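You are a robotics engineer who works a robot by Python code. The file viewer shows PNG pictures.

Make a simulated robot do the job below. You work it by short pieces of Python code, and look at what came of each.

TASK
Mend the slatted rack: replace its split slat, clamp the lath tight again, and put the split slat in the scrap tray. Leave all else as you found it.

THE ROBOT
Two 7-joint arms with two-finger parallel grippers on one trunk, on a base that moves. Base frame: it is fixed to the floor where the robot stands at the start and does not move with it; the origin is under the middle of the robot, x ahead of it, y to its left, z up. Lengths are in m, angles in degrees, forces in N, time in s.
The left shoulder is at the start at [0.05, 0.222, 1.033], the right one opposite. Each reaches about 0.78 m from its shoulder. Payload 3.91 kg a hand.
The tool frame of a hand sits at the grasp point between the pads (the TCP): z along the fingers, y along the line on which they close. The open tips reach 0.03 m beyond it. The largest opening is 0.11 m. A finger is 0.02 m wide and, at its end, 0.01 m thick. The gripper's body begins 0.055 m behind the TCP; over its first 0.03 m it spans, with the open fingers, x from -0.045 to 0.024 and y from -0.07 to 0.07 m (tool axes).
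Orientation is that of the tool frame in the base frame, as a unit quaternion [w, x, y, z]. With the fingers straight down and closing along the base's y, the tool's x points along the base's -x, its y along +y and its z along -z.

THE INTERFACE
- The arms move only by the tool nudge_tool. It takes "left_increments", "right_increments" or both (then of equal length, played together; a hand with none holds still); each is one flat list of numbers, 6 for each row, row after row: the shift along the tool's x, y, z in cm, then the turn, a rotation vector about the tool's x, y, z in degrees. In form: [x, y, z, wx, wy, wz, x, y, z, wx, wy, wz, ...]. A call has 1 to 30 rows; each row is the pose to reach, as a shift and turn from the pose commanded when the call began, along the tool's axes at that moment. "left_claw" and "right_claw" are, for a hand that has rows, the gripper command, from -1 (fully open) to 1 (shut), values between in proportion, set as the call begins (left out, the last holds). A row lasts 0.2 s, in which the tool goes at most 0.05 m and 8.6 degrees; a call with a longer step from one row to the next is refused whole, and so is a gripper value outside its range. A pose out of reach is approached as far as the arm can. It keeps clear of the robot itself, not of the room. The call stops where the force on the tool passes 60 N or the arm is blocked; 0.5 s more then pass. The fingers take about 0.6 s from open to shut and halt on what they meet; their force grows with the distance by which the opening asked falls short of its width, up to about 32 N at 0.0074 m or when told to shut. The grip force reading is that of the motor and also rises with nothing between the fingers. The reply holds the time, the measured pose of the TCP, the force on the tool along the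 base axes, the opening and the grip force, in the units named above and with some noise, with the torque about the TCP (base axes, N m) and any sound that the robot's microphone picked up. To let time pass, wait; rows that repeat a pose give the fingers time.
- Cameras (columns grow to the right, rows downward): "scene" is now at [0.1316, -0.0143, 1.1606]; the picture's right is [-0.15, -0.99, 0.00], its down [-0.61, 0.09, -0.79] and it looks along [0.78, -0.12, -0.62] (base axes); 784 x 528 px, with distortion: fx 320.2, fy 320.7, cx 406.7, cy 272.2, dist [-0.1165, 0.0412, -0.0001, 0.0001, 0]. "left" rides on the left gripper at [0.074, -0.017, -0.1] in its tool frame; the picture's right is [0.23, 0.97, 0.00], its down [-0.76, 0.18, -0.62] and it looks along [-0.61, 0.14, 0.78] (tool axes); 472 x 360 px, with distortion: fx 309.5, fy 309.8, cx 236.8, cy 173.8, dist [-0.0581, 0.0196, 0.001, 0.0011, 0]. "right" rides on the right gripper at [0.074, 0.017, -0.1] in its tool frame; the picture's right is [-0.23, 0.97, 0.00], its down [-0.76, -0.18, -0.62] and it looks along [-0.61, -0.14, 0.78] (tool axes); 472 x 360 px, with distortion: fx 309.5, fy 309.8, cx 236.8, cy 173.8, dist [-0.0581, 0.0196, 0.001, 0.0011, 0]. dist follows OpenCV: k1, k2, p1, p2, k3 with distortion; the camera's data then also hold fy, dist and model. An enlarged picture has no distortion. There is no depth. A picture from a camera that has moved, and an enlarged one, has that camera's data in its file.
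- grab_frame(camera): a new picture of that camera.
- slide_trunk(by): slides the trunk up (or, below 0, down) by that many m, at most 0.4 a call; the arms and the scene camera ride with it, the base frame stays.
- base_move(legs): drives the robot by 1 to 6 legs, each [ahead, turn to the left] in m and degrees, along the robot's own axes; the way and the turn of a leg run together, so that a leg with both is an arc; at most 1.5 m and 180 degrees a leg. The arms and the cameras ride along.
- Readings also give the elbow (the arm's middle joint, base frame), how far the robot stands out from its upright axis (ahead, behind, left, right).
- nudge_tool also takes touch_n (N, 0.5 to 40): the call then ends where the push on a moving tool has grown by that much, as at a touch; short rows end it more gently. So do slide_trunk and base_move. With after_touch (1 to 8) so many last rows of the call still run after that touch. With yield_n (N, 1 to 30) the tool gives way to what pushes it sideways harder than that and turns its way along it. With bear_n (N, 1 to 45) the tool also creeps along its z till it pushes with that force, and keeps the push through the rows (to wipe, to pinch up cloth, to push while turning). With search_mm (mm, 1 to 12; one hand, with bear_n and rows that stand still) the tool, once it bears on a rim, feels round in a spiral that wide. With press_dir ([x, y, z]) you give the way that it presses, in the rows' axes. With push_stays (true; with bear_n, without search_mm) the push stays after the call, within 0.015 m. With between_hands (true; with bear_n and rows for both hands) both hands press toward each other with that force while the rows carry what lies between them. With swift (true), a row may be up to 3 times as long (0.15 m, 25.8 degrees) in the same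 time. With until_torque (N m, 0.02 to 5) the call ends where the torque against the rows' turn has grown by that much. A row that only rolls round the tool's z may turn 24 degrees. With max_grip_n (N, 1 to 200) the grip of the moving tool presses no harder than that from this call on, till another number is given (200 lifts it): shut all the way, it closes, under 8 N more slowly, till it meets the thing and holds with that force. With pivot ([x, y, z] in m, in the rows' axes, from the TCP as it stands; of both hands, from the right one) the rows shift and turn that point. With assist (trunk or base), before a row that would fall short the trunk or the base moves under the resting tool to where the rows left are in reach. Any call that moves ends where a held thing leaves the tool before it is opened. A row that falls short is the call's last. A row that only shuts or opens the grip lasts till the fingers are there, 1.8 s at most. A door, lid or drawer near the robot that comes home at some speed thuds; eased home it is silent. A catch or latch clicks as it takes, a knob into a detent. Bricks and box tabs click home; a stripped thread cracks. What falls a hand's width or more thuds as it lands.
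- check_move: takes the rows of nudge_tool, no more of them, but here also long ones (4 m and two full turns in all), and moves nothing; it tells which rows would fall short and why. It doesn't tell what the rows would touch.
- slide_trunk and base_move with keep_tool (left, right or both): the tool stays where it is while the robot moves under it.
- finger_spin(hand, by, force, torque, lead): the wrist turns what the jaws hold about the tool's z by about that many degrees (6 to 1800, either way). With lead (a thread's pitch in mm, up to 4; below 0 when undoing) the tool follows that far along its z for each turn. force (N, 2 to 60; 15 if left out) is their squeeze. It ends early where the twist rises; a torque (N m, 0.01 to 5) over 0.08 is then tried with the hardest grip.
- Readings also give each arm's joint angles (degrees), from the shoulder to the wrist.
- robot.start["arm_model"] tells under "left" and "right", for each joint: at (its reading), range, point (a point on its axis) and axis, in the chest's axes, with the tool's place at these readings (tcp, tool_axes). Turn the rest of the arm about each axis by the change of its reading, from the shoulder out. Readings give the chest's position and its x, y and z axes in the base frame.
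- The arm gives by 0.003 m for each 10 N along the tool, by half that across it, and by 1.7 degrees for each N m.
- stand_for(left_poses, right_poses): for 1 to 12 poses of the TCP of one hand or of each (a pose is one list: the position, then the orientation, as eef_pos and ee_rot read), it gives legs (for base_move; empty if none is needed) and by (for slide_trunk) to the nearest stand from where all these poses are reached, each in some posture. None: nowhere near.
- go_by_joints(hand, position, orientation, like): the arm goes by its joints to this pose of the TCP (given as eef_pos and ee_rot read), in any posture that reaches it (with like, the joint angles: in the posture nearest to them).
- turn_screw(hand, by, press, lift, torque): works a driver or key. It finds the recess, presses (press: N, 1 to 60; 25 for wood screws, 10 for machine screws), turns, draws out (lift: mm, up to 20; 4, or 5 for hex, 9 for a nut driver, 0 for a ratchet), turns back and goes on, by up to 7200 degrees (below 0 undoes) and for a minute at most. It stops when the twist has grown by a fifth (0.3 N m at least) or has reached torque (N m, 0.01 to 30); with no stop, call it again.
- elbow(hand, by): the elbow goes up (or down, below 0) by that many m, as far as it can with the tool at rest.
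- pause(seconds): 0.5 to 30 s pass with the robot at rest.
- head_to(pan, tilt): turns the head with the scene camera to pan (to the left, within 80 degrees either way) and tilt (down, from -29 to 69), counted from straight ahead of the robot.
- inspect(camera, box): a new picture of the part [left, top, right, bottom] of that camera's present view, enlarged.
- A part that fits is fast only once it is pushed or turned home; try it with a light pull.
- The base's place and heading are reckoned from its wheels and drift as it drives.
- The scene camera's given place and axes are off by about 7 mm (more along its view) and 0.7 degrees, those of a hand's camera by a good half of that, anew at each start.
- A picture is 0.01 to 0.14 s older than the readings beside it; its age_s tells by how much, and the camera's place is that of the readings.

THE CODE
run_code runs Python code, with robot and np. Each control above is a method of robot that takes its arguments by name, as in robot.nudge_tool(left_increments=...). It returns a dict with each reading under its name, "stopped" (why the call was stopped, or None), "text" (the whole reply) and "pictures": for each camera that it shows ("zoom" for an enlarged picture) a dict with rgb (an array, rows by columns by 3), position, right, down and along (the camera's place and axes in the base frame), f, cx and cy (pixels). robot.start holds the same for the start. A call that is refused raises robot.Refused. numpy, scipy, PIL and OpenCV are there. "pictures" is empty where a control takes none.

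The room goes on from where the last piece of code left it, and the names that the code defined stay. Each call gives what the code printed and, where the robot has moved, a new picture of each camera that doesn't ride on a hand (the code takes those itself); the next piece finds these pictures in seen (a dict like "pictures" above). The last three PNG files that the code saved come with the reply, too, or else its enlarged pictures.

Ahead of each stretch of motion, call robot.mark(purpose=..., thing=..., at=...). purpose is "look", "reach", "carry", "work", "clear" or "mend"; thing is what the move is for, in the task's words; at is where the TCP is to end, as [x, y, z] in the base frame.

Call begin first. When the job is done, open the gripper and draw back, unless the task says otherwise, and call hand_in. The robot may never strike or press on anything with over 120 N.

Request:
begin()

```text
The code runs in /workdir/runs/start0.
t: 0.0
left_eef_pos: [0.4636, 0.0526, 1.0289]
left_ee_rot: [0.0, -0.001, 1.0, 0.001]
left_ft_force: [0.1, -0.7, -0.7]
left_torque: [0.0, -0.01, -0.02]
left_gripper_width: 0.1101
left_finger_force: 0.0
left_joint angles: [107.9, 16.6, -80.1, 76.8, -76.0, 108.0, -116.0]
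left_elbow: [0.3242, 0.2883, 1.1248]
right_eef_pos: [0.3272, -0.3262, 1.0063]
right_ee_rot: [0.0, 0.001, 1.0, 0.001]
right_ft_force: [-0.9, 0.0, 0.3]
right_torque: [-0.01, 0.01, 0.04]
right_gripper_width: 0.11
right_finger_force: 0.1
right_joint angles: [-6.7, 117.7, 25.8, 117.5, -57.5, 91.8, -143.9]
right_elbow: [0.0845, -0.4828, 1.1776]
trunk travel left (down, up): [-0.275, 0.207]
robot x, y, heading: [0.0009, 0.0003, 0.1]
stands out: [0.508, 0.293, 0.355, 0.556]
chest position: [0.0008, -0.0009, 1.0328]
chest axes: [[1.0, 0.0, 0.0], [0.0, 1.0, 0.0], [0.0, 0.0, 1.0]]
head pan, tilt: [-8.8, 38.1]
at 0 s; pictures: scene
```

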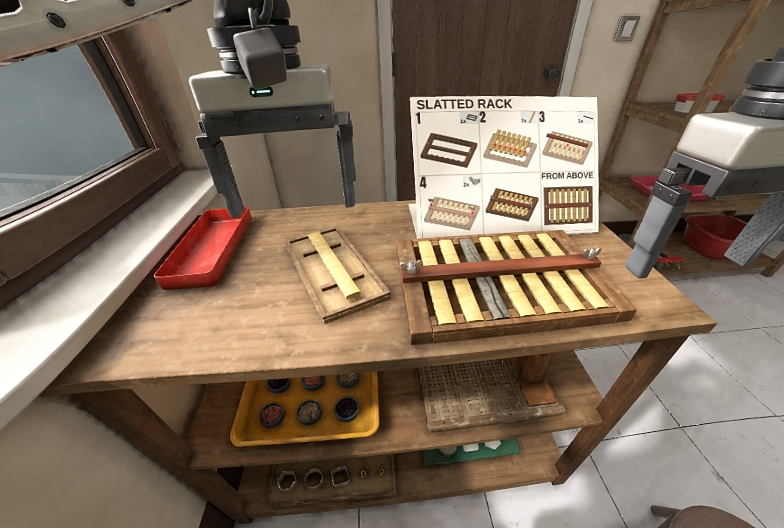

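```python
print(robot.start.keys())
r=robot.inspect(camera="scene",box=[400,85,610,245])
r=robot.inspect(camera="scene",box=[385,215,645,355])
r=robot.inspect(camera="scene",box=[140,190,400,340])
print(r.keys()); print({k:v for k,v in r['pictures']['zoom'].items() if k!='rgb'})
print({k:v for k,v in robot.start['pictures']['scene'].items() if k!='rgb'})
print(robot.start['arm_model'])
```

```text
dict_keys(['stopped', 'text', 't', 'left_eef_pos', 'left_ee_rot', 'left_ft_force', 'left_torque', 'left_gripper_width', 'left_finger_force', 'left_joint angles', 'left_elbow', 'right_eef_pos', 'right_ee_rot', 'right_ft_force', 'right_torque', 'right_gripper_width', 'right_finger_force', 'right_joint angles', 'right_elbow', 'trunk travel left (down, up)', 'robot x, y, heading', 'stands out', 'chest position', 'chest axes', 'head pan, tilt', 'pictures', 'arm_model'])
dict_keys(['stopped', 'text', '2.80 times; it has an f, cx and cy of its own', 'pictures'])
{'position': array([ 0.1316, -0.0143,  1.1606]), 'right': array([-0.1536, -0.9881,  0.    ]), 'down': array([-0.6097,  0.0948, -0.7869]), 'along': array([ 0.7776, -0.1209, -0.6171]), 'f': 895.5, 'cx': 802.7, 'cy': 285.1, 'age_s': 0.104}
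{'position': array([ 0.1316, -0.0143,  1.1606]), 'right': array([-0.1536, -0.9881,  0.    ]), 'down': array([-0.6097,  0.0948, -0.7869]), 'along': array([ 0.7776, -0.1209, -0.6171]), 'f': 320.2, 'cx': 406.7, 'cy': 272.2, 'fy': 320.7, 'dist': array([-1.165e-01,  4.120e-02, -1.000e-04,  1.000e-04,  0.000e+00]), 'model': 'radial', 'age_s': 0.104}
{'left': {'at': [107.86, 16.62, -80.14, 76.83, -76.05, 108.03, -115.98], 'range': [[-66.0, 170.0], [-23.0, 147.0], [-147.0, 147.0], [2.0, 144.0], [-164.0, 164.0], [-115.0, 115.0], [-172.0, 172.0]], 'point': [[0.05, 0.1578, 0.0], [0.05, 0.2222, 0.0], [0.1314, 0.2478, 0.0262], [0.3257, 0.2885, 0.0924], [0.381, 0.2196, 0.1256], [0.4628, 0.0524, 0.1862], [0.4629, 0.0523, 0.1312]], 'axis': [[0.0, -1.0, 0.0], [-0.3067, 0.0, 0.9518], [-0.9121, -0.286, -0.2939], [0.3488, -0.164, -0.9227], [-0.4178, 0.8541, -0.3098], [0.8983, 0.4395, 0.0001], [-0.0002, 0.0002, 1.0]], 'slides': [False, False, False, False, False, False, False], 'tcp': [0.4629, 0.0523, -0.0038], 'tool_axes': [[-1.0, -0.0015, -0.0002], [-0.0015, 1.0, -0.0002], [0.0002, -0.0002, -1.0]]}, 'right': {'at': [-6.74, 117.69, 25.78, 117.51, -57.49, 91.84, -143.95], 'range': [[-66.0, 170.0], [-23.0, 147.0], [-147.0, 147.0], [2.0, 144.0], [-164.0, 164.0], [-115.0, 115.0], [-172.0, 172.0]], 'point': [[0.05, -0.1578, 0.0], [0.05, -0.2222, 0.0], [0.0549, -0.3013, 0.0412], [0.085, -0.4817, 0.1429], [0.1691, -0.4413, 0.1566], [0.3274, -0.3261, 0.1629], [0.3274, -0.3261, 0.1079]], 'axis': [[0.0, -1.0, 0.0], [-0.9931, 0.0, 0.1174], [0.0545, -0.8854, 0.4615], [-0.3383, 0.4185, 0.8429], [0.808, 0.5882, 0.0323], [-0.5885, 0.8085, 0.0], [0.0001, 0.0, -1.0]], 'slides': [False, False, False, False, False, False, False], 'tcp': [0.3274, -0.3261, -0.0271], 'tool_axes': [[-1.0, 0.0, -0.0001], [0.0, 1.0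, 0.0], [0.0001, 0.0, -1.0]]}}
at 0 s; pictures: 002_zoom.png, 003_zoom.png, 004_zoom.png
```

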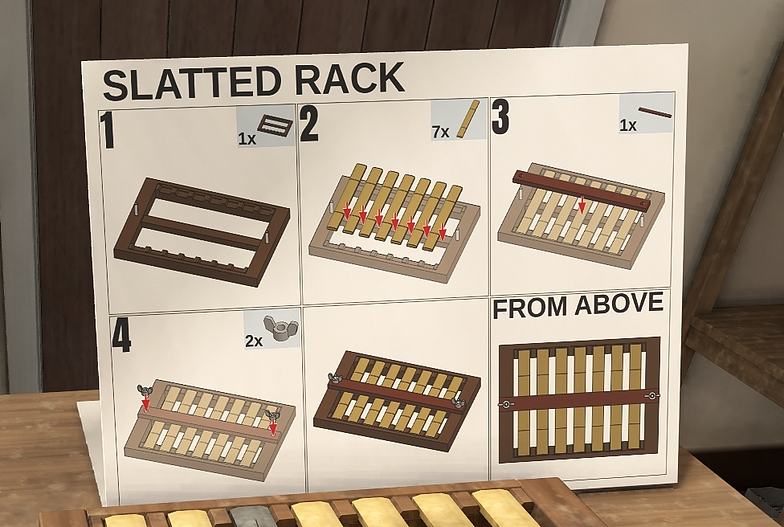

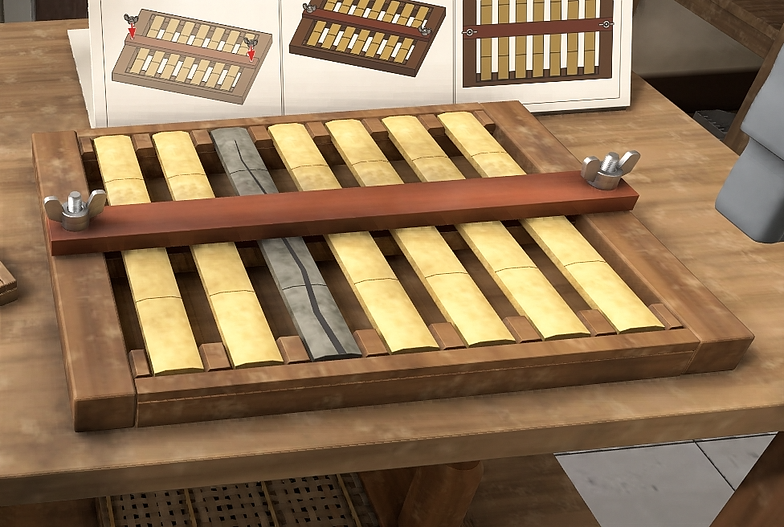

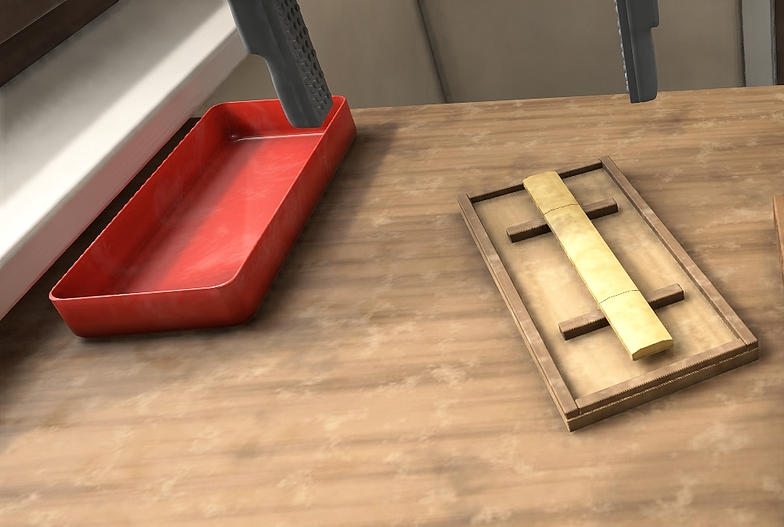

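```python
from PIL import Image
import cv2, os
def save(p,name,scale=1):
    im=Image.fromarray(p['rgb'])
    if scale!=1: im=im.resize((int(im.width*scale),int(im.height*scale)),Image.LANCZOS)
    im.save(name)
P={}
P['L0']=robot.grab_frame(camera='left')['pictures']['left']
P['R0']=robot.grab_frame(camera='right')['pictures']['right']
save(P['L0'],'L0.png',2);save(P['R0'],'R0.png',2)
P['z1']=robot.inspect(camera="scene",box=[390,225,510,345])['pictures']['zoom']
save(P['z1'],'z1.png')
for k in ['L0','R0']: print({a:b for a,b in P[k].items() if a!='rgb'})
```

```text
{'position': array([0.3882, 0.0344, 1.1299]), 'right': array([-2.283e-01,  9.736e-01,  2.000e-04]), 'down': array([0.7608, 0.1783, 0.624 ]), 'along': array([ 0.6076,  0.1427, -0.7814]), 'f': 309.5, 'cx': 236.8, 'cy': 173.8, 'fy': 309.8, 'dist': array([-0.0581,  0.0196,  0.001 ,  0.0011,  0.    ]), 'model': 'radial', 'age_s': 0.11}
{'position': array([ 0.2545, -0.3088,  1.107 ]), 'right': array([ 0.2276,  0.9737, -0.0013]), 'down': array([ 0.7616, -0.1772,  0.6233]), 'along': array([ 0.6067, -0.1429, -0.7819]), 'f': 309.5, 'cx': 236.8, 'cy': 173.8, 'fy': 309.8, 'dist': array([-0.0581,  0.0196,  0.001 ,  0.0011,  0.    ]), 'model': 'radial', 'age_s': 0.104}
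at 0 s; pictures: L0.png, R0.png, z1.png
```

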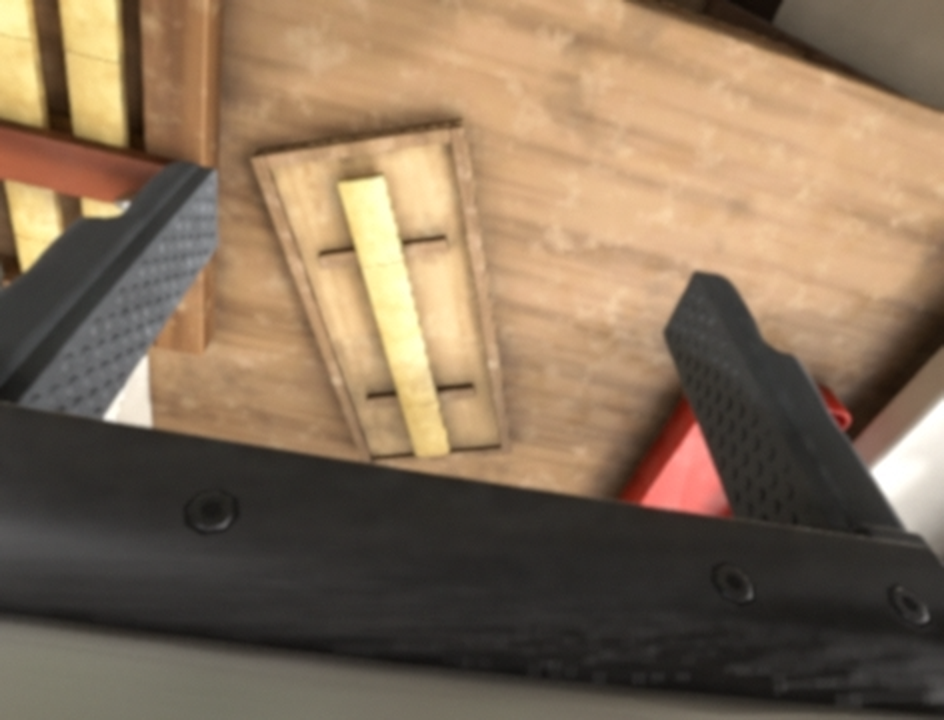

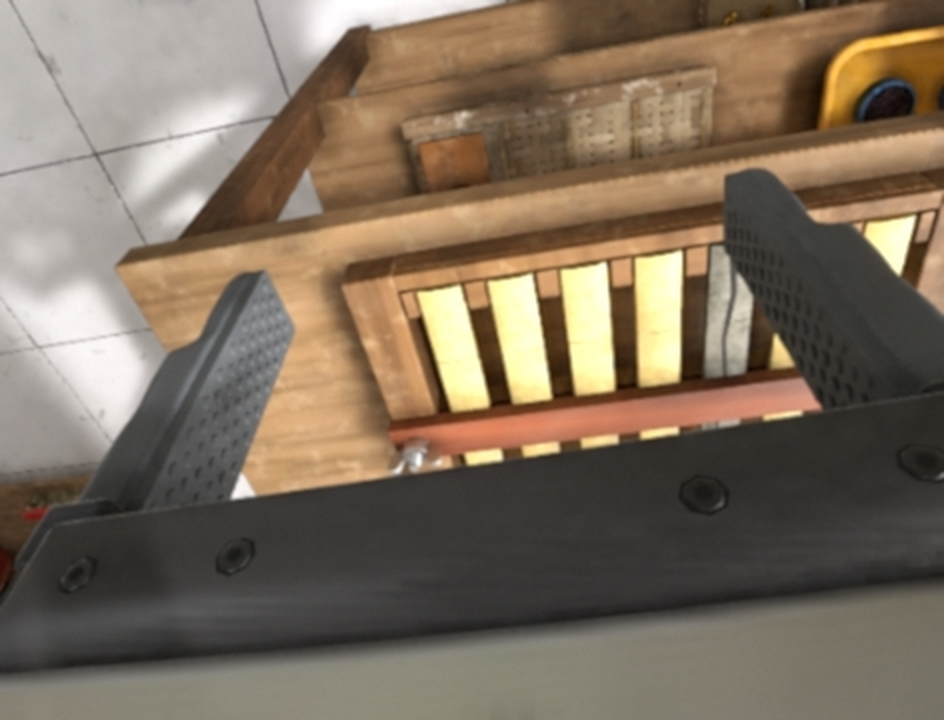

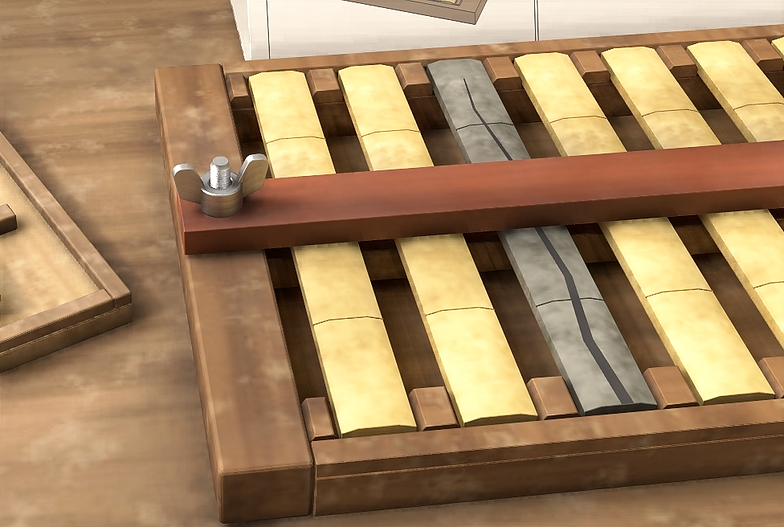

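```python
from scipy.spatial.transform import Rotation as Rot
def Kd(p):
    K=np.array([[p['f'],0,p['cx']],[0,p.get('fy',p['f']),p['cy']],[0,0,1.]])
    return K,np.array(p.get('dist',np.zeros(5)),float)
def Rm(p):
    M=np.array([p['right'],p['down'],p['along']],float).T
    U,S,V=np.linalg.svd(M); return U@V
def ray(p,u,v):
    K,d=Kd(p)
    xy=cv2.undistortPointsIter(np.array([[[u,v]]],float),K,d,None,None,(cv2.TERM_CRITERIA_COUNT|cv2.TERM_CRITERIA_EPS,100,1e-10))[0,0]
    w=Rm(p)@np.array([xy[0],xy[1],1]); return np.array(p['position'],float),w/np.linalg.norm(w)
def onz(p,u,v,z):
    o,w=ray(p,u,v); return o+w*(z-o[2])/w[2]
def proj(p,X):
    K,d=Kd(p); X=np.atleast_2d(np.array(X,float))
    c=(X-p['position'])@Rm(p)
    return cv2.projectPoints(c,np.zeros(3),np.zeros(3),K,d)[0][:,0]
def tri(*obs):
    A=np.zeros((3,3));b=np.zeros(3);R=[]
    for p,u,v in obs:
        o,w=ray(p,u,v);M=np.eye(3)-np.outer(w,w);A+=M;b+=M@o;R.append((o,M))
    X=np.linalg.solve(A,b); return X,[round(float(np.linalg.norm(M@(X-o))),4) for o,M in R]
np.set_printoptions(precision=4,suppress=True)
P['S0']=robot.start['pictures']['scene']
P['nl']=robot.inspect(camera="scene",box=[385,247,445,287])['pictures']['zoom']
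P['nr']=robot.inspect(camera="scene",box=[560,236,620,276])['pictures']['zoom']
P['z2']=robot.inspect(camera="scene",box=[520,225,650,335])['pictures']['zoom']
```

```text
at 0 s; pictures: 008_zoom.png, 009_zoom.png, 010_zoom.png
```

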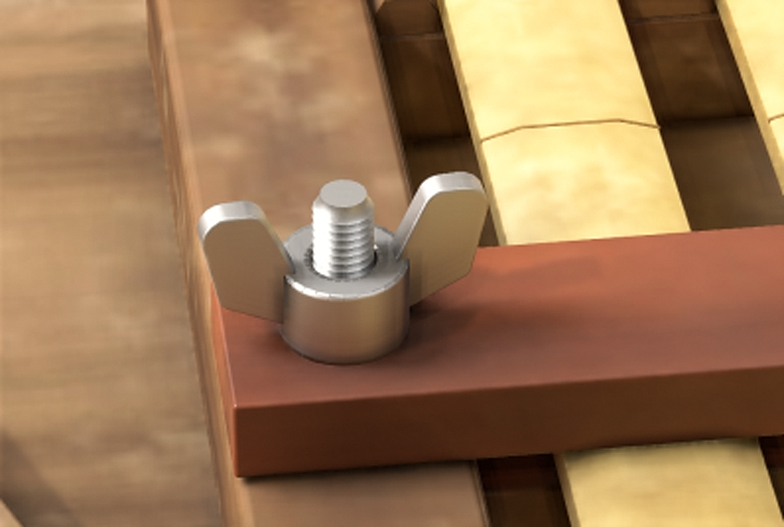

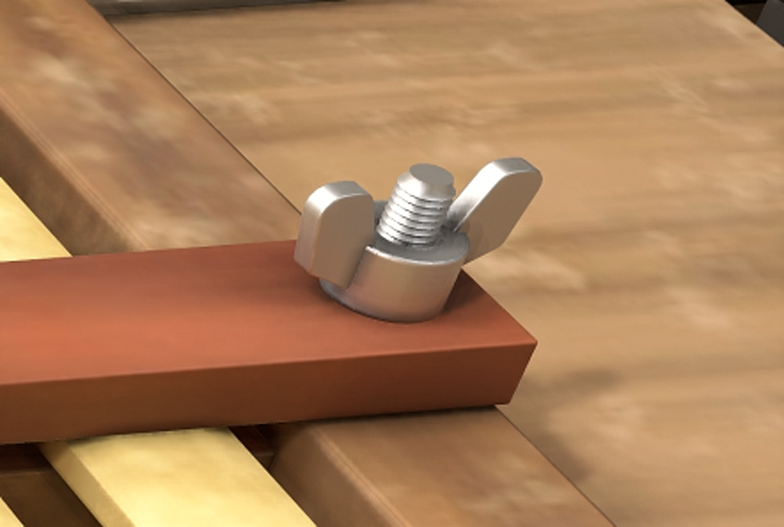

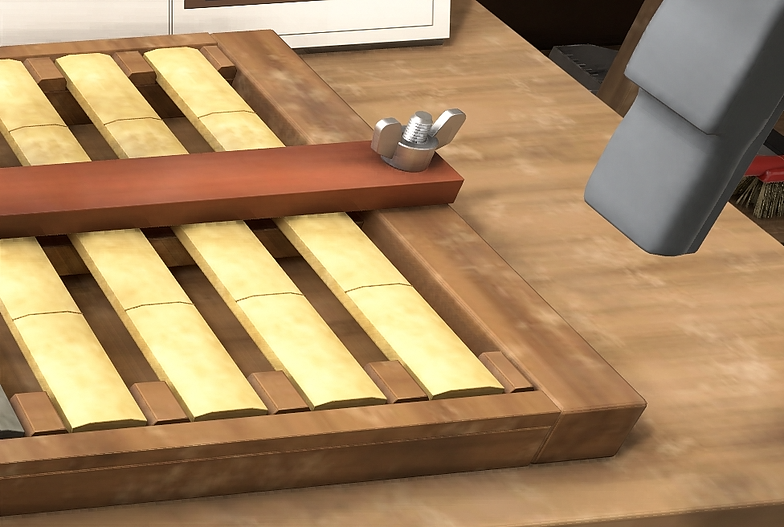

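```python
P['R0a']=robot.inspect(camera="right",box=[150,110,320,240])['pictures']['zoom']
P['R0b']=robot.inspect(camera="right",box=[300,70,472,210])['pictures']['zoom']
P['L0a']=robot.inspect(camera="left",box=[60,45,310,240])['pictures']['zoom']
for k in ['R0a','R0b','L0a']: print(P[k]['rgb'].shape,{a:b for a,b in P[k].items() if a!='rgb'})
```

```text
(357, 472, 3) {'position': array([ 0.2545, -0.3088,  1.107 ]), 'right': array([ 0.2276,  0.9737, -0.0013]), 'down': array([ 0.7616, -0.1772,  0.6233]), 'along': array([ 0.6067, -0.1429, -0.7819]), 'f': 845.1, 'cx': 241.2, 'cy': 175.4, 'age_s': 0.104}
(357, 472, 3) {'position': array([ 0.2545, -0.3088,  1.107 ]), 'right': array([ 0.2276,  0.9737, -0.0013]), 'down': array([ 0.7616, -0.1772,  0.6233]), 'along': array([ 0.6067, -0.1429, -0.7819]), 'f': 766.8, 'cx': -142.9, 'cy': 265.6, 'age_s': 0.104}
(357, 472, 3) {'position': array([0.3882, 0.0344, 1.1299]), 'right': array([-0.2283,  0.9736,  0.0002]), 'down': array([0.7608, 0.1783, 0.624 ]), 'along': array([ 0.6076,  0.1427, -0.7814]), 'f': 553.1, 'cx': 332.4, 'cy': 236.6, 'age_s': 0.11}
at 0 s; pictures: 011_zoom.png, 012_zoom.png, 013_zoom.png
```

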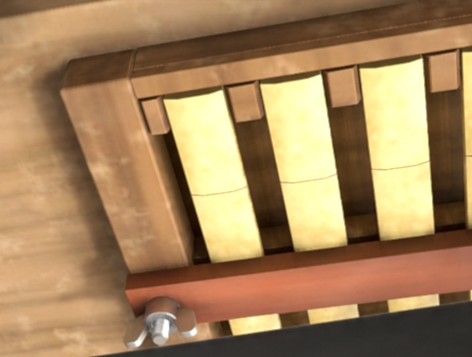

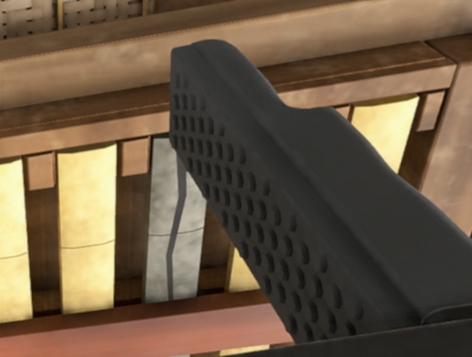

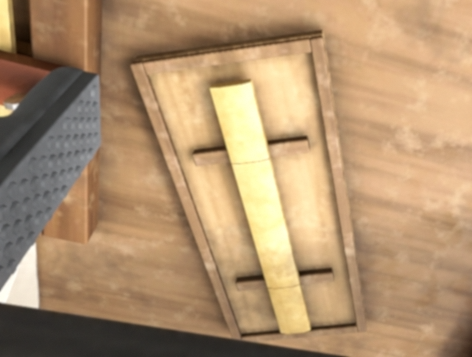

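```python
P['z0']=robot.inspect(camera="scene",box=[275,220,405,330])['pictures']['zoom']
print('rack FR top',tri((P['z2'],646,404),(P['R0a'],61,91)))
print('lath FR top',tri((P['nr'],537,342),(P['R0a'],124,289)))
print('stud R top',tri((P['nr'],432,176),(P['R0a'],161,340)))
print('table FR',tri((P['S0'],717,323),(P['R0'],58.5,133)))
print('slat7 node',tri((P['z2'],377,285),(P['R0a'],219,194)))
print('slat5 node',tri((P['z2'],158,303),(P['R0a'],401,168)))
print('grey node',tri((P['z1'],569,299),(P['R0b'],172,236)))
print('rack FL seam',tri((P['z1'],311,444),(P['R0b'],453,63)))
```

```text
rack FR top (array([ 0.4123, -0.421 ,  0.8236]), [0.0037, 0.0037])
lath FR top (array([ 0.5159, -0.4256,  0.8367]), [0.0008, 0.0008])
stud R top (array([ 0.5308, -0.4107,  0.8573]), [0.0007, 0.0007])
table FR (array([ 0.3763, -0.5484,  0.8089]), [0.0057, 0.0057])
slat7 node (array([ 0.4822, -0.3732,  0.8206]), [0.002, 0.002])
slat5 node (array([ 0.4897, -0.2934,  0.816 ]), [0.0019, 0.0019])
grey node (array([ 0.4991, -0.2124,  0.8098]), [0.002, 0.002])
rack FL seam (array([ 0.4391, -0.1002,  0.8089]), [0.0013, 0.0013])
at 0 s; pictures: 014_zoom.png
```

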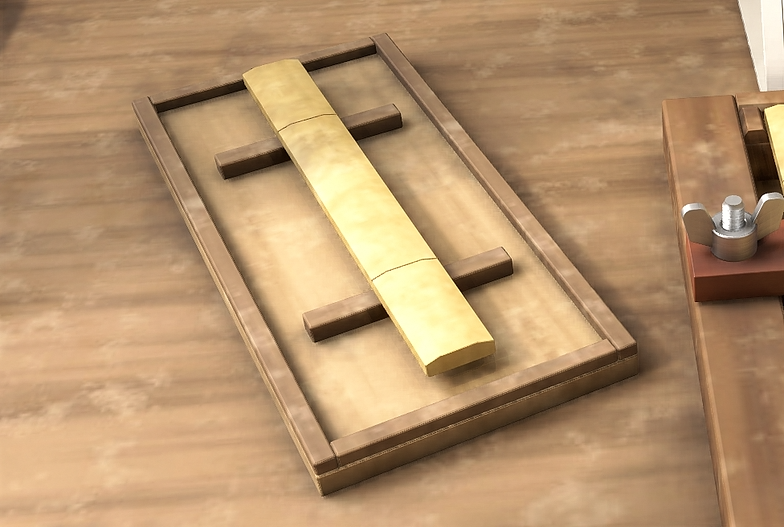

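```python
print('spare front L corner',tri((P['z0'],425,365),(P['L0a'],251,82)))
print('spare front R corner',tri((P['z0'],493,342),(P['L0a'],210,88)))
print('spare node f',tri((P['z0'],403,266),(P['L0a'],250,162)))
print('spare node r',tri((P['z0'],306,119),(P['L0a'],284,288)))
print('board FR',tri((P['z0'],636,344),(P['L0a'],131,64)))
print('board FL',tri((P['z0'],315,466),(P['L0a'],324,37)))
print('board RL',tri((P['z0'],133,100),(P['L0a'],365,331)))
print('rack RL',tri((P['z0'],663,99),(P['L0a'],84,242)))
P['fL']=robot.inspect(camera="scene",box=[205,140,375,240])['pictures']['zoom']
P['fR']=robot.inspect(camera="scene",box=[600,200,720,290])['pictures']['zoom']
P['sh']=robot.inspect(camera="scene",box=[390,180,620,260])['pictures']['zoom']
```

```text
spare front L corner (array([0.5327, 0.0213, 0.8046]), [0.0042, 0.0042])
spare front R corner (array([ 0.5424, -0.0028,  0.8041]), [0.0044, 0.0044])
spare node f (array([0.588 , 0.0288, 0.8065]), [0.0045, 0.0045])
spare node r (array([0.7024, 0.0719, 0.8028]), [0.0042, 0.0042])
board FR (array([ 0.5411, -0.0531,  0.7974]), [0.0036, 0.0036])
board FL (array([0.4999, 0.0594, 0.7932]), [0.0039, 0.0039])
board RL (array([0.7579, 0.1564, 0.7849]), [0.0042, 0.0042])
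rack RL (array([ 0.6759, -0.0805,  0.816 ]), [0.0036, 0.0036])
at 0 s; pictures: 015_zoom.png, 016_zoom.png, 017_zoom.png
```

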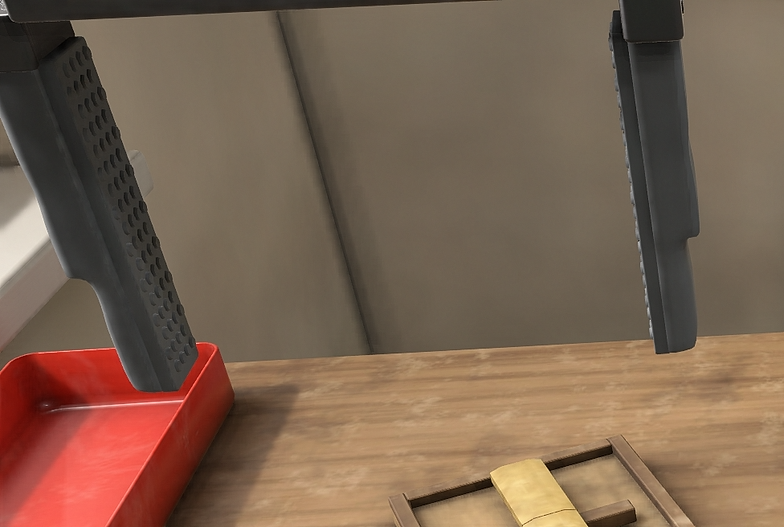

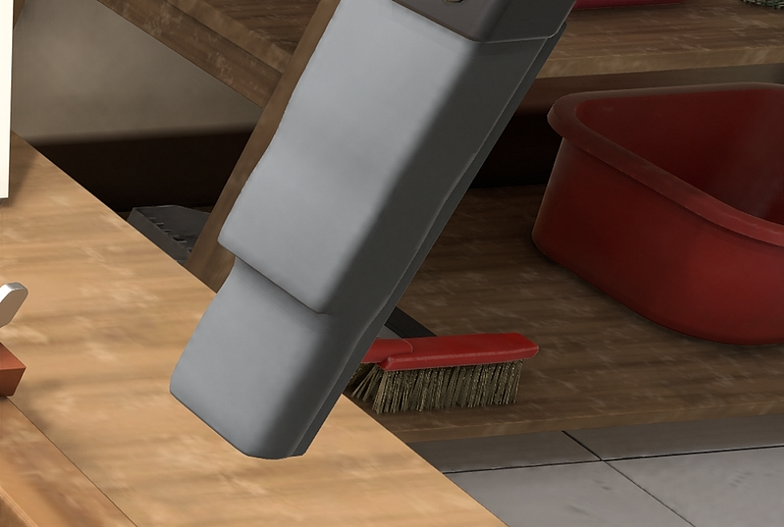

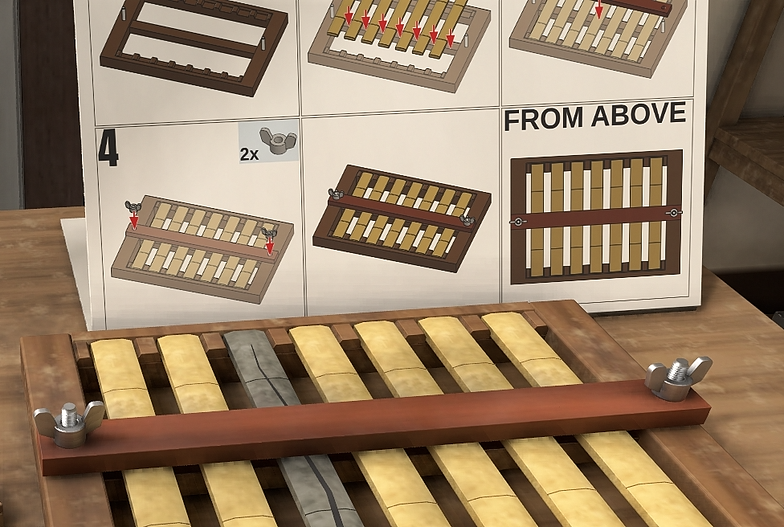

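```python
from scipy.optimize import least_squares
camof={'S0':'s','z0':'s','z1':'s','z2':'s','nl':'s','nr':'s','fL':'s','fR':'s','sh':'s','L0':'l','L0a':'l','R0':'r','R0a':'r','R0b':'r'}
CAL={c:np.zeros(6) for c in 'slr'}
def cp(k,cal=None):
    cal=cal or CAL
    p=dict(P[k]); d=cal[camof[k]]; R=Rm(p)
    p['position']=np.array(p['position'])+R@d[:3]
    R2=R@Rot.from_rotvec(d[3:]).as_matrix()
    p['right'],p['down'],p['along']=R2.T
    return p
OBS={ # name:(zgroup,[(pic,u,v)])
'rackFR':('side',[('z2',646,404),('R0a',61,91)]),
'rackRL':('side',[('z0',663,99),('L0a',84,242)]),
'rackFL':('side',[('z1',218,475)]),
'rackRR':('side',[('z2',273,30)]),
'seamFR':('rail',[('z2',561,410),('R0a',131,78)]),
'seamFL':('rail',[('z1',311,444),('R0b',453,63)]),
'lathFR':('lath',[('nr',537,342),('R0a',124,289)]),
'lathFL':('lath',[('nl',234,405)]),
'studR':('stud',[('nr',432,176),('R0a',161,340)]),
'studL':('stud',[('nl',343,194)]),
'n7':('slat',[('z2',377,285),('R0a',219,194)]),
'n6':('slat',[('z2',269,294),('R0a',309,181)]),
'n5':('slat',[('z2',158,303),('R0a',401,168)]),
'n4':('slat',[('z2',45,312),('R0b',88,246)]),
'n3':('slat',[('z1',569,299),('R0b',172,236)]),
'spFL':('spe',[('z0',425,365),('L0a',251,82)]),
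'spFR':('spe',[('z0',493,342),('L0a',210,88)]),
'spnf':('spt',[('z0',403,264),('L0a',250,162)]),
'spnr':('spt',[('z0',306,117),('L0a',284,288)]),
'bFR':('board',[('z0',636,344),('L0a',131,64)]),
'bFL':('board',[('z0',315,466),('L0a',324,37)]),
'bRL':('board',[('z0',133,100),('L0a',365,331)]),
'tabFR':('table',[('S0',717,323),('R0',58.5,133)]),
}
Lp=np.array(robot.start['left_eef_pos']);Rp=np.array(robot.start['right_eef_pos'])
KNOWN=[('fL',179,390,Lp+[-0.009,0.055,-0.03]),('fL',197,354,Lp+[0.009,0.055,-0.03]),('fL',655,353,Lp+[-0.009,-0.055,-0.03]),('fR',303,455,Rp+[-0.009,0.055,-0.03])]
def BA(OBS,KNOWN,extra=None,verbose=True):
    names=list(OBS); groups=sorted({g for g,_ in OBS.values() if g})
    X0=[]
    for n in names:
        o=OBS[n][1]
        if len({tuple(np.round(P[k]['position'],3)) for k,_,_ in o})>1: X0.append(tri(*[(cp(k),u,v) for k,u,v in o])[0])
        else: X0.append(onz(cp(o[0][0]),o[0][1],o[0][2],0.82))
    x0=np.r_[CAL['s'],CAL['l'],CAL['r'],np.ravel(X0),[np.mean([X0[i][2] for i,n in enumerate(names) if OBS[n][0]==g]) for g in groups]]
    def un(x):
        cal={'s':x[0:6],'l':x[6:12],'r':x[12:18]}
        X=dict(zip(names,x[18:18+3*len(names)].reshape(-1,3))); G=dict(zip(groups,x[18+3*len(names):]))
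        return cal,X,G
    def perp(p,u,v,X):
        o,w=ray(p,u,v); d=X-o; return d-w*(d@w)
    def f(x):
        cal,X,G=un(x); r=[]
        r+=list(cal['s'][:3]/[0.004,0.004,0.006])+list(cal['s'][3:]/np.radians(0.5))
        for c in 'lr': r+=list(cal[c][:3]/0.003)+list(cal[c][3:]/np.radians(0.3))
        C={k:cp(k,cal) for k in camof if k in P}
        for n in names:
            g,o=OBS[n]
            for k,u,v in o: r+=list(perp(C[k],u,v,X[n])/0.0006)
            if g: r.append((X[n][2]-G[g])/0.0003)
        for k,u,v,Y in KNOWN: r+=list(perp(C[k],u,v,Y)/0.001)
        if extra: r+=extra(X,G)
        return np.array(r)
    s=least_squares(f,x0,x_scale=0.001,loss='soft_l1',f_scale=2)
    cal,X,G=un(s.x)
    if verbose:
        print('cost',s.cost)
        for c in cal: print(c,cal[c][:3]*1000,np.degrees(cal[c][3:]))
        for n in names: print(n,X[n],[round(1000*float(np.linalg.norm(perp(cp(k,cal),u,v,X[n]))),1) for k,u,v in OBS[n][1]])
        print([round(1000*float(np.linalg.norm(perp(cp(k,cal),u,v,Y))),1) for k,u,v,Y in KNOWN])
    return cal,X,G
def extra(X,G):
    a=X['rackFR']-X['rackFL'];b=X['rackRR']-X['rackRL']
    return list((a-b)[:2]/0.001)+[(a@(X['rackRL']-X['rackFL']))/np.linalg.norm(a)/0.001]
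CAL,X,G=BA(OBS,KNOWN,extra)
print(G)
```

```text
cost 27.103767333593467
s [ 6.6454  1.8038 12.0207] [ 0.2394 -0.3583  0.2567]
l [ 1.0817 -2.6152  3.2316] [ 0.1786  0.1614 -0.0114]
r [-0.814  -0.7066 -4.4523] [ 0.2526 -0.0563  0.3724]
rackFR [ 0.4176 -0.425   0.8137] [0.0, 0.4]
rackRL [ 0.6746 -0.0808  0.8137] [0.1, 0.2]
rackFL [ 0.4314 -0.0703  0.8136] [0.5]
rackRR [ 0.6606 -0.4358  0.8137] [0.1]
seamFR [ 0.4183 -0.3945  0.815 ] [0.1, 0.1]
seamFL [ 0.4351 -0.1017  0.815 ] [2.0, 2.1]
lathFR [ 0.5254 -0.4317  0.8254] [0.8, 0.8]
lathFL [ 0.5404 -0.075   0.8254] [0.0]
studR [ 0.5403 -0.4163  0.847 ] [0.2, 0.2]
studL [ 0.553  -0.0908  0.847 ] [0.0]
n7 [ 0.4877 -0.3755  0.8127] [0.1, 0.1]
n6 [ 0.4895 -0.3344  0.8127] [0.4, 0.4]
n5 [ 0.4916 -0.2931  0.8127] [0.5, 0.5]
n4 [ 0.4935 -0.2516  0.8127] [0.5, 0.5]
n3 [ 0.4964 -0.2116  0.8126] [1.5, 1.0]
spFL [0.5296 0.0194 0.8071] [0.2, 0.2]
spFR [ 0.5387 -0.0041  0.807 ] [0.4, 0.3]
spnf [0.5824 0.0268 0.8109] [0.2, 0.2]
spnr [0.6897 0.0683 0.8109] [0.2, 0.2]
bFR [ 0.5387 -0.0534  0.7986] [0.1, 0.1]
bFL [0.4961 0.0564 0.7985] [0.4, 0.4]
bRL [0.7363 0.148  0.7985] [0.1, 0.1]
tabFR [ 0.3832 -0.5598  0.794 ] [0.1, 0.1]
[0.3, 0.7, 1.1, 0.5]
{'board': np.float64(0.7985442039326842), 'lath': np.float64(0.8253904140511011), 'rail': np.float64(0.8149887565730334), 'side': np.float64(0.813674353487011), 'slat': np.float64(0.8126832723168813), 'spe': np.float64(0.8070617494450928), 'spt': np.float64(0.8109035777315785), 'stud': np.float64(0.846988119732071), 'table': np.float64(0.793958977884619)}
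at 0 s; pictures: none, as the robot has not moved
```

```python
def onplane(p,u,v,X0,n):
    o,w=ray(p,u,v); n=np.array(n,float); return o+w*((np.array(X0)-o)@n)/(w@n)
def vert(p,u,v,xy):
    # z of the point of the vertical through xy nearest to the ray
    o,w=ray(p,u,v); t=((np.array(xy[:2])-o[:2])@w[:2])/(w[:2]@w[:2]); return o+w*t
nl=cp('nl');nr=cp('nr')
print('lath bottom FL',vert(nl,238,476,X['lathFL']),'FR',vert(nr,508,404,X['lathFR']))
print('rack bottom FL',vert(cp('z1'),222,522,X['rackFL']),'FR',vert(cp('z2'),618,456,X['rackFR']))
print('lath rear edge',onz(nl,784,225,G['lath']),onz(nl,784,365,G['lath']))
print('boss bottom front',onz(nl,345,363,G['lath']),'boss L/R',onz(nl,280,325,G['lath']),onz(nl,410,318,G['lath']))
print('wing tops L',onz(nl,228,209,0.846),onz(nl,450,180,0.846),'tips',onz(nl,200,230,0.844),onz(nl,486,200,0.844))
print('wing tops R',onz(nr,337,188,0.846),onz(nr,507,164,0.846))
print('stud width',onz(nl,312,215,0.844),onz(nl,375,212,0.844))
f=X['studL'][:2]+[-0.004,0]
print('boss top front',vert(nl,345,297,X['studL'][:2]+[-0.008,0]))
print('sheet BR',onz(cp('sh'),702,308,0.788))
S=cp('S0')
print('sheet TR if vertical',vert(S,597,97,onz(cp('sh'),702,308,0.788)))
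print('tray rim',[onz(S,u,v,0.82) for u,v in [(154,277),(212,272),(251,208),(207,211)]])
print('tray bottom',[onz(S,u,v,0.788) for u,v in [(163,290),(217,286)]])
im=P['nl']['rgb'].astype(float).mean(2)
prof=im[200:290,335:352].mean(1)
from scipy.signal import find_peaks
pk=find_peaks(-prof,prominence=3)[0]+200; print(pk,[vert(nl,343,v,f)[2].round(4) for v in pk])
Image.fromarray(P['nl']['rgb'][150:380,180:510]).resize((990,690),Image.LANCZOS).save('a.png')
```

```text
lath bottom FL [ 0.5403 -0.0753  0.8139] FR [ 0.5257 -0.4313  0.8148]
rack bottom FL [ 0.4312 -0.0714  0.7898] FR [ 0.4165 -0.4257  0.7901]
lath rear edge [ 0.5661 -0.1517  0.8254] [ 0.5372 -0.1445  0.8254]
boss bottom front [ 0.5465 -0.09    0.8254] boss L/R [ 0.5555 -0.0831  0.8254] [ 0.5543 -0.0997  0.8254]
wing tops L [ 0.5535 -0.0764  0.846 ] [ 0.5551 -0.1047  0.846 ] tips [ 0.5524 -0.0727  0.844 ] [ 0.5529 -0.1089  0.844 ]
wing tops R [ 0.5412 -0.4022  0.846 ] [ 0.543  -0.4304  0.846 ]
stud width [ 0.5533 -0.0869  0.844 ] [ 0.5526 -0.0948  0.844 ]
boss top front [ 0.5451 -0.0898  0.8369]
sheet BR [ 0.6758 -0.5463  0.788 ]
sheet TR if vertical [ 0.7292 -0.477   1.062 ]
tray rim [array([0.6196, 0.362 , 0.82  ]), array([0.6171, 0.2565, 0.82  ]), array([0.8678, 0.2454, 0.82  ]), array([0.8751, 0.3537, 0.82  ])]
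tray bottom [array([0.6212, 0.3615, 0.788 ]), array([0.617 , 0.2592, 0.788 ])]
[208 226 234 242 250 258 265 273] [np.float64(0.8477), np.float64(0.845), np.float64(0.8437), np.float64(0.8425), np.float64(0.8413), np.float64(0.84), np.float64(0.8389), np.float64(0.8377)]
at 0 s; pictures: a.png
```

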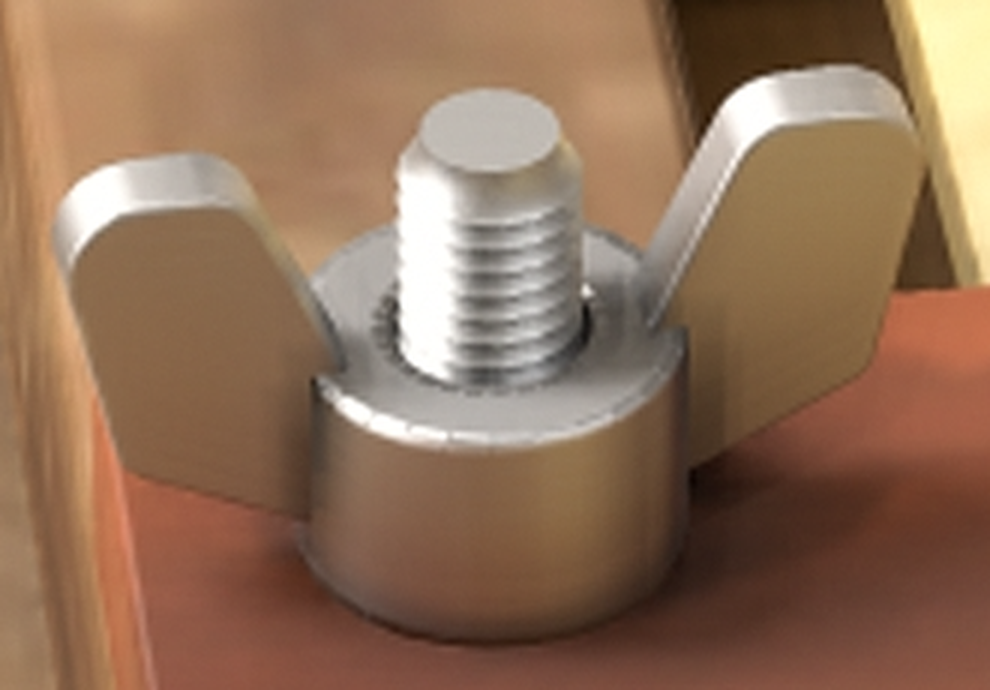

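```python
for k,b in {'gf':[470,296,530,336],'gr':[440,226,500,266],'se':[325,275,385,315]}.items():
    P[k]=robot.inspect(camera="scene",box=b)['pictures']['zoom']; camof[k]='s'
```

```text
at 0 s; pictures: 018_zoom.png, 019_zoom.png, 020_zoom.png
```

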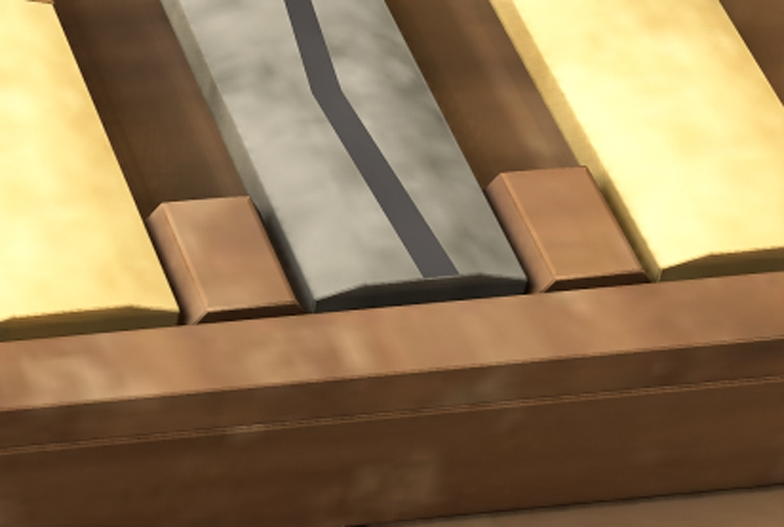

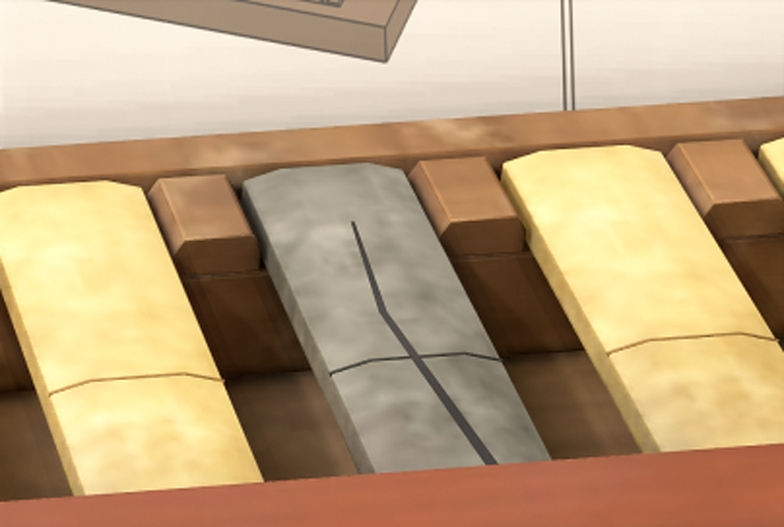

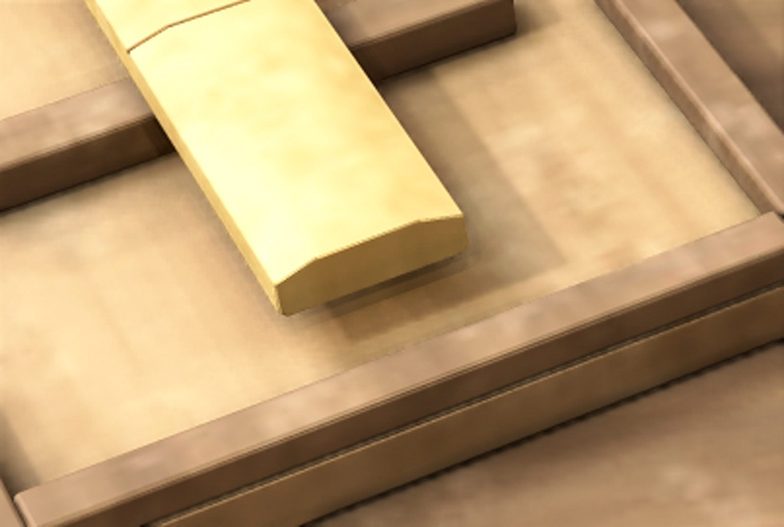

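```python
gf,gr,se=cp('gf'),cp('gr'),cp('se')
a=onz(se,276,286,0.807);b=onz(se,464,215,0.807)
print('spare w',np.linalg.norm(a-b),'edge bottom',vert(se,285,316,a),vert(se,467,249,b),'crown',vert(se,368,239,(a+b)/2))
ze=0.812
gl=onz(gf,315,300,ze);grr=onz(gf,526,282,ze);print('grey front',gl,grr,np.linalg.norm(gl-grr))
rl=onz(gr,243,181,ze);rr=onz(gr,403,169,ze);print('grey rear',rl,rr,np.linalg.norm(rl-rr),'len',np.linalg.norm(rl-gl))
for z in [0.812]:
  a=onz(gf,400,381,z);print('rail front top edge',a,'rail rear top edge',onz(gf,400,305,z),'lip bottom',vert(gf,410,415,a))
  a=onz(gr,484,220,z);print('block front top',a,'bottom',vert(gr,490,256,a))
  print('blocks',onz(gf,248,197,z),onz(gf,501,173,z),onz(gf,164,203,z))
  print('rear rail',onz(gr,330,160,z),onz(gr,330,129,z))
def q2R(q): return Rot.from_quat([q[1],q[2],q[3],q[0]])
def R2q(R): x=R.as_quat(); return [x[3],x[0],x[1],x[2]]
DOWN=Rot.from_matrix(np.diag([-1,1,-1.]))
def Rz(a): return Rot.from_euler('z',a,degrees=True)
def Ry(a): return Rot.from_euler('y',a,degrees=True)
def Rx(a): return Rot.from_euler('x',a,degrees=True)
CMD={'left':(np.array([0.4636,0.0526,1.0289]),DOWN),'right':(np.array([0.3272,-0.3262,1.0063]),DOWN)}
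def rows(hand,poses,base=None):
    p0,R0=base or CMD[hand]; out=[]
    for p,R in poses:
        out+=list(R0.inv().apply(np.array(p)-p0)*100)+list(np.degrees((R0.inv()*R).as_rotvec()))
    return [float(x) for x in out]
for sgn in (1,-1):
    L=[([0.553,-0.091,0.86],Rz(sgn*a)*DOWN) for a in (0,60,120,179)]
    R=[([0.540,-0.416,0.86],Rz(sgn*a)*DOWN) for a in (0,60,120,179)]
    print(sgn,robot.check_move(left_increments=rows('left',L),right_increments=rows('right',R))['text'])
```

```text
spare w 0.0254856097277362 edge bottom [0.5296 0.0189 0.8018] [ 0.5393 -0.0041  0.8013] crown [0.5344 0.0077 0.8089]
grey front [ 0.4401 -0.1957  0.812 ] [ 0.4389 -0.2208  0.812 ] 0.02508011512427973
grey rear [ 0.6596 -0.2046  0.812 ] [ 0.659  -0.2301  0.812 ] 0.025473689278349924 len 0.2197403669592748
rail front top edge [ 0.4266 -0.2006  0.812 ] rail rear top edge [ 0.4378 -0.205   0.812 ] lip bottom [ 0.4256 -0.2022  0.8072]
block front top [ 0.6428 -0.2377  0.812 ] bottom [ 0.6421 -0.2393  0.8057]
blocks [ 0.4572 -0.194   0.812 ] [ 0.4563 -0.2251  0.812 ] [ 0.4578 -0.1839  0.812 ]
rear rail [ 0.6634 -0.2197  0.812 ] [ 0.6723 -0.2224  0.812 ]
1 left hand would fall short: row 1, 2, 3, 4 (row 1: joint 2 at its end (1 is at the shoulder); short by 0.011 m and 0.0 degrees; no clear posture reaches the last pose from here; it does with the base 0.1 m ahead and 0.0 to the left; it does with the tool turned by [-11.0, -10.0, 0.0] degrees about the base axes; with assist the robot looks for a place from which the rows are in reach)
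right hand would fall short: row 1, 2, 3, 4 (row 1: joint 1, 7 at its end (1 is at the shoulder); short by 0.009 m and 0.0 degrees; another posture of the arm reaches the last pose; with assist the robot looks for a place from which the rows are in reach)
-1 left hand would fall short: row 1, 2, 3, 4 (row 1: joint 2 at its end (1 is at the shoulder); short by 0.011 m and 0.0 degrees; no clear posture reaches the last pose from here; it does with the base 0.1 m ahead and 0.0 to the left; it does with the tool turned by [-10.0, -11.0, 0.0] degrees about the base axes; with assist the robot looks for a place from which the rows are in reach)
right hand would fall short: row 1 (row 1: joint 1, 7 at its end (1 is at the shoulder); short by 0.009 m and 0.0 degrees; another posture of the arm reaches the last pose; with assist the robot looks for a place from which the rows are in reach)
at 0 s; pictures: scene
```

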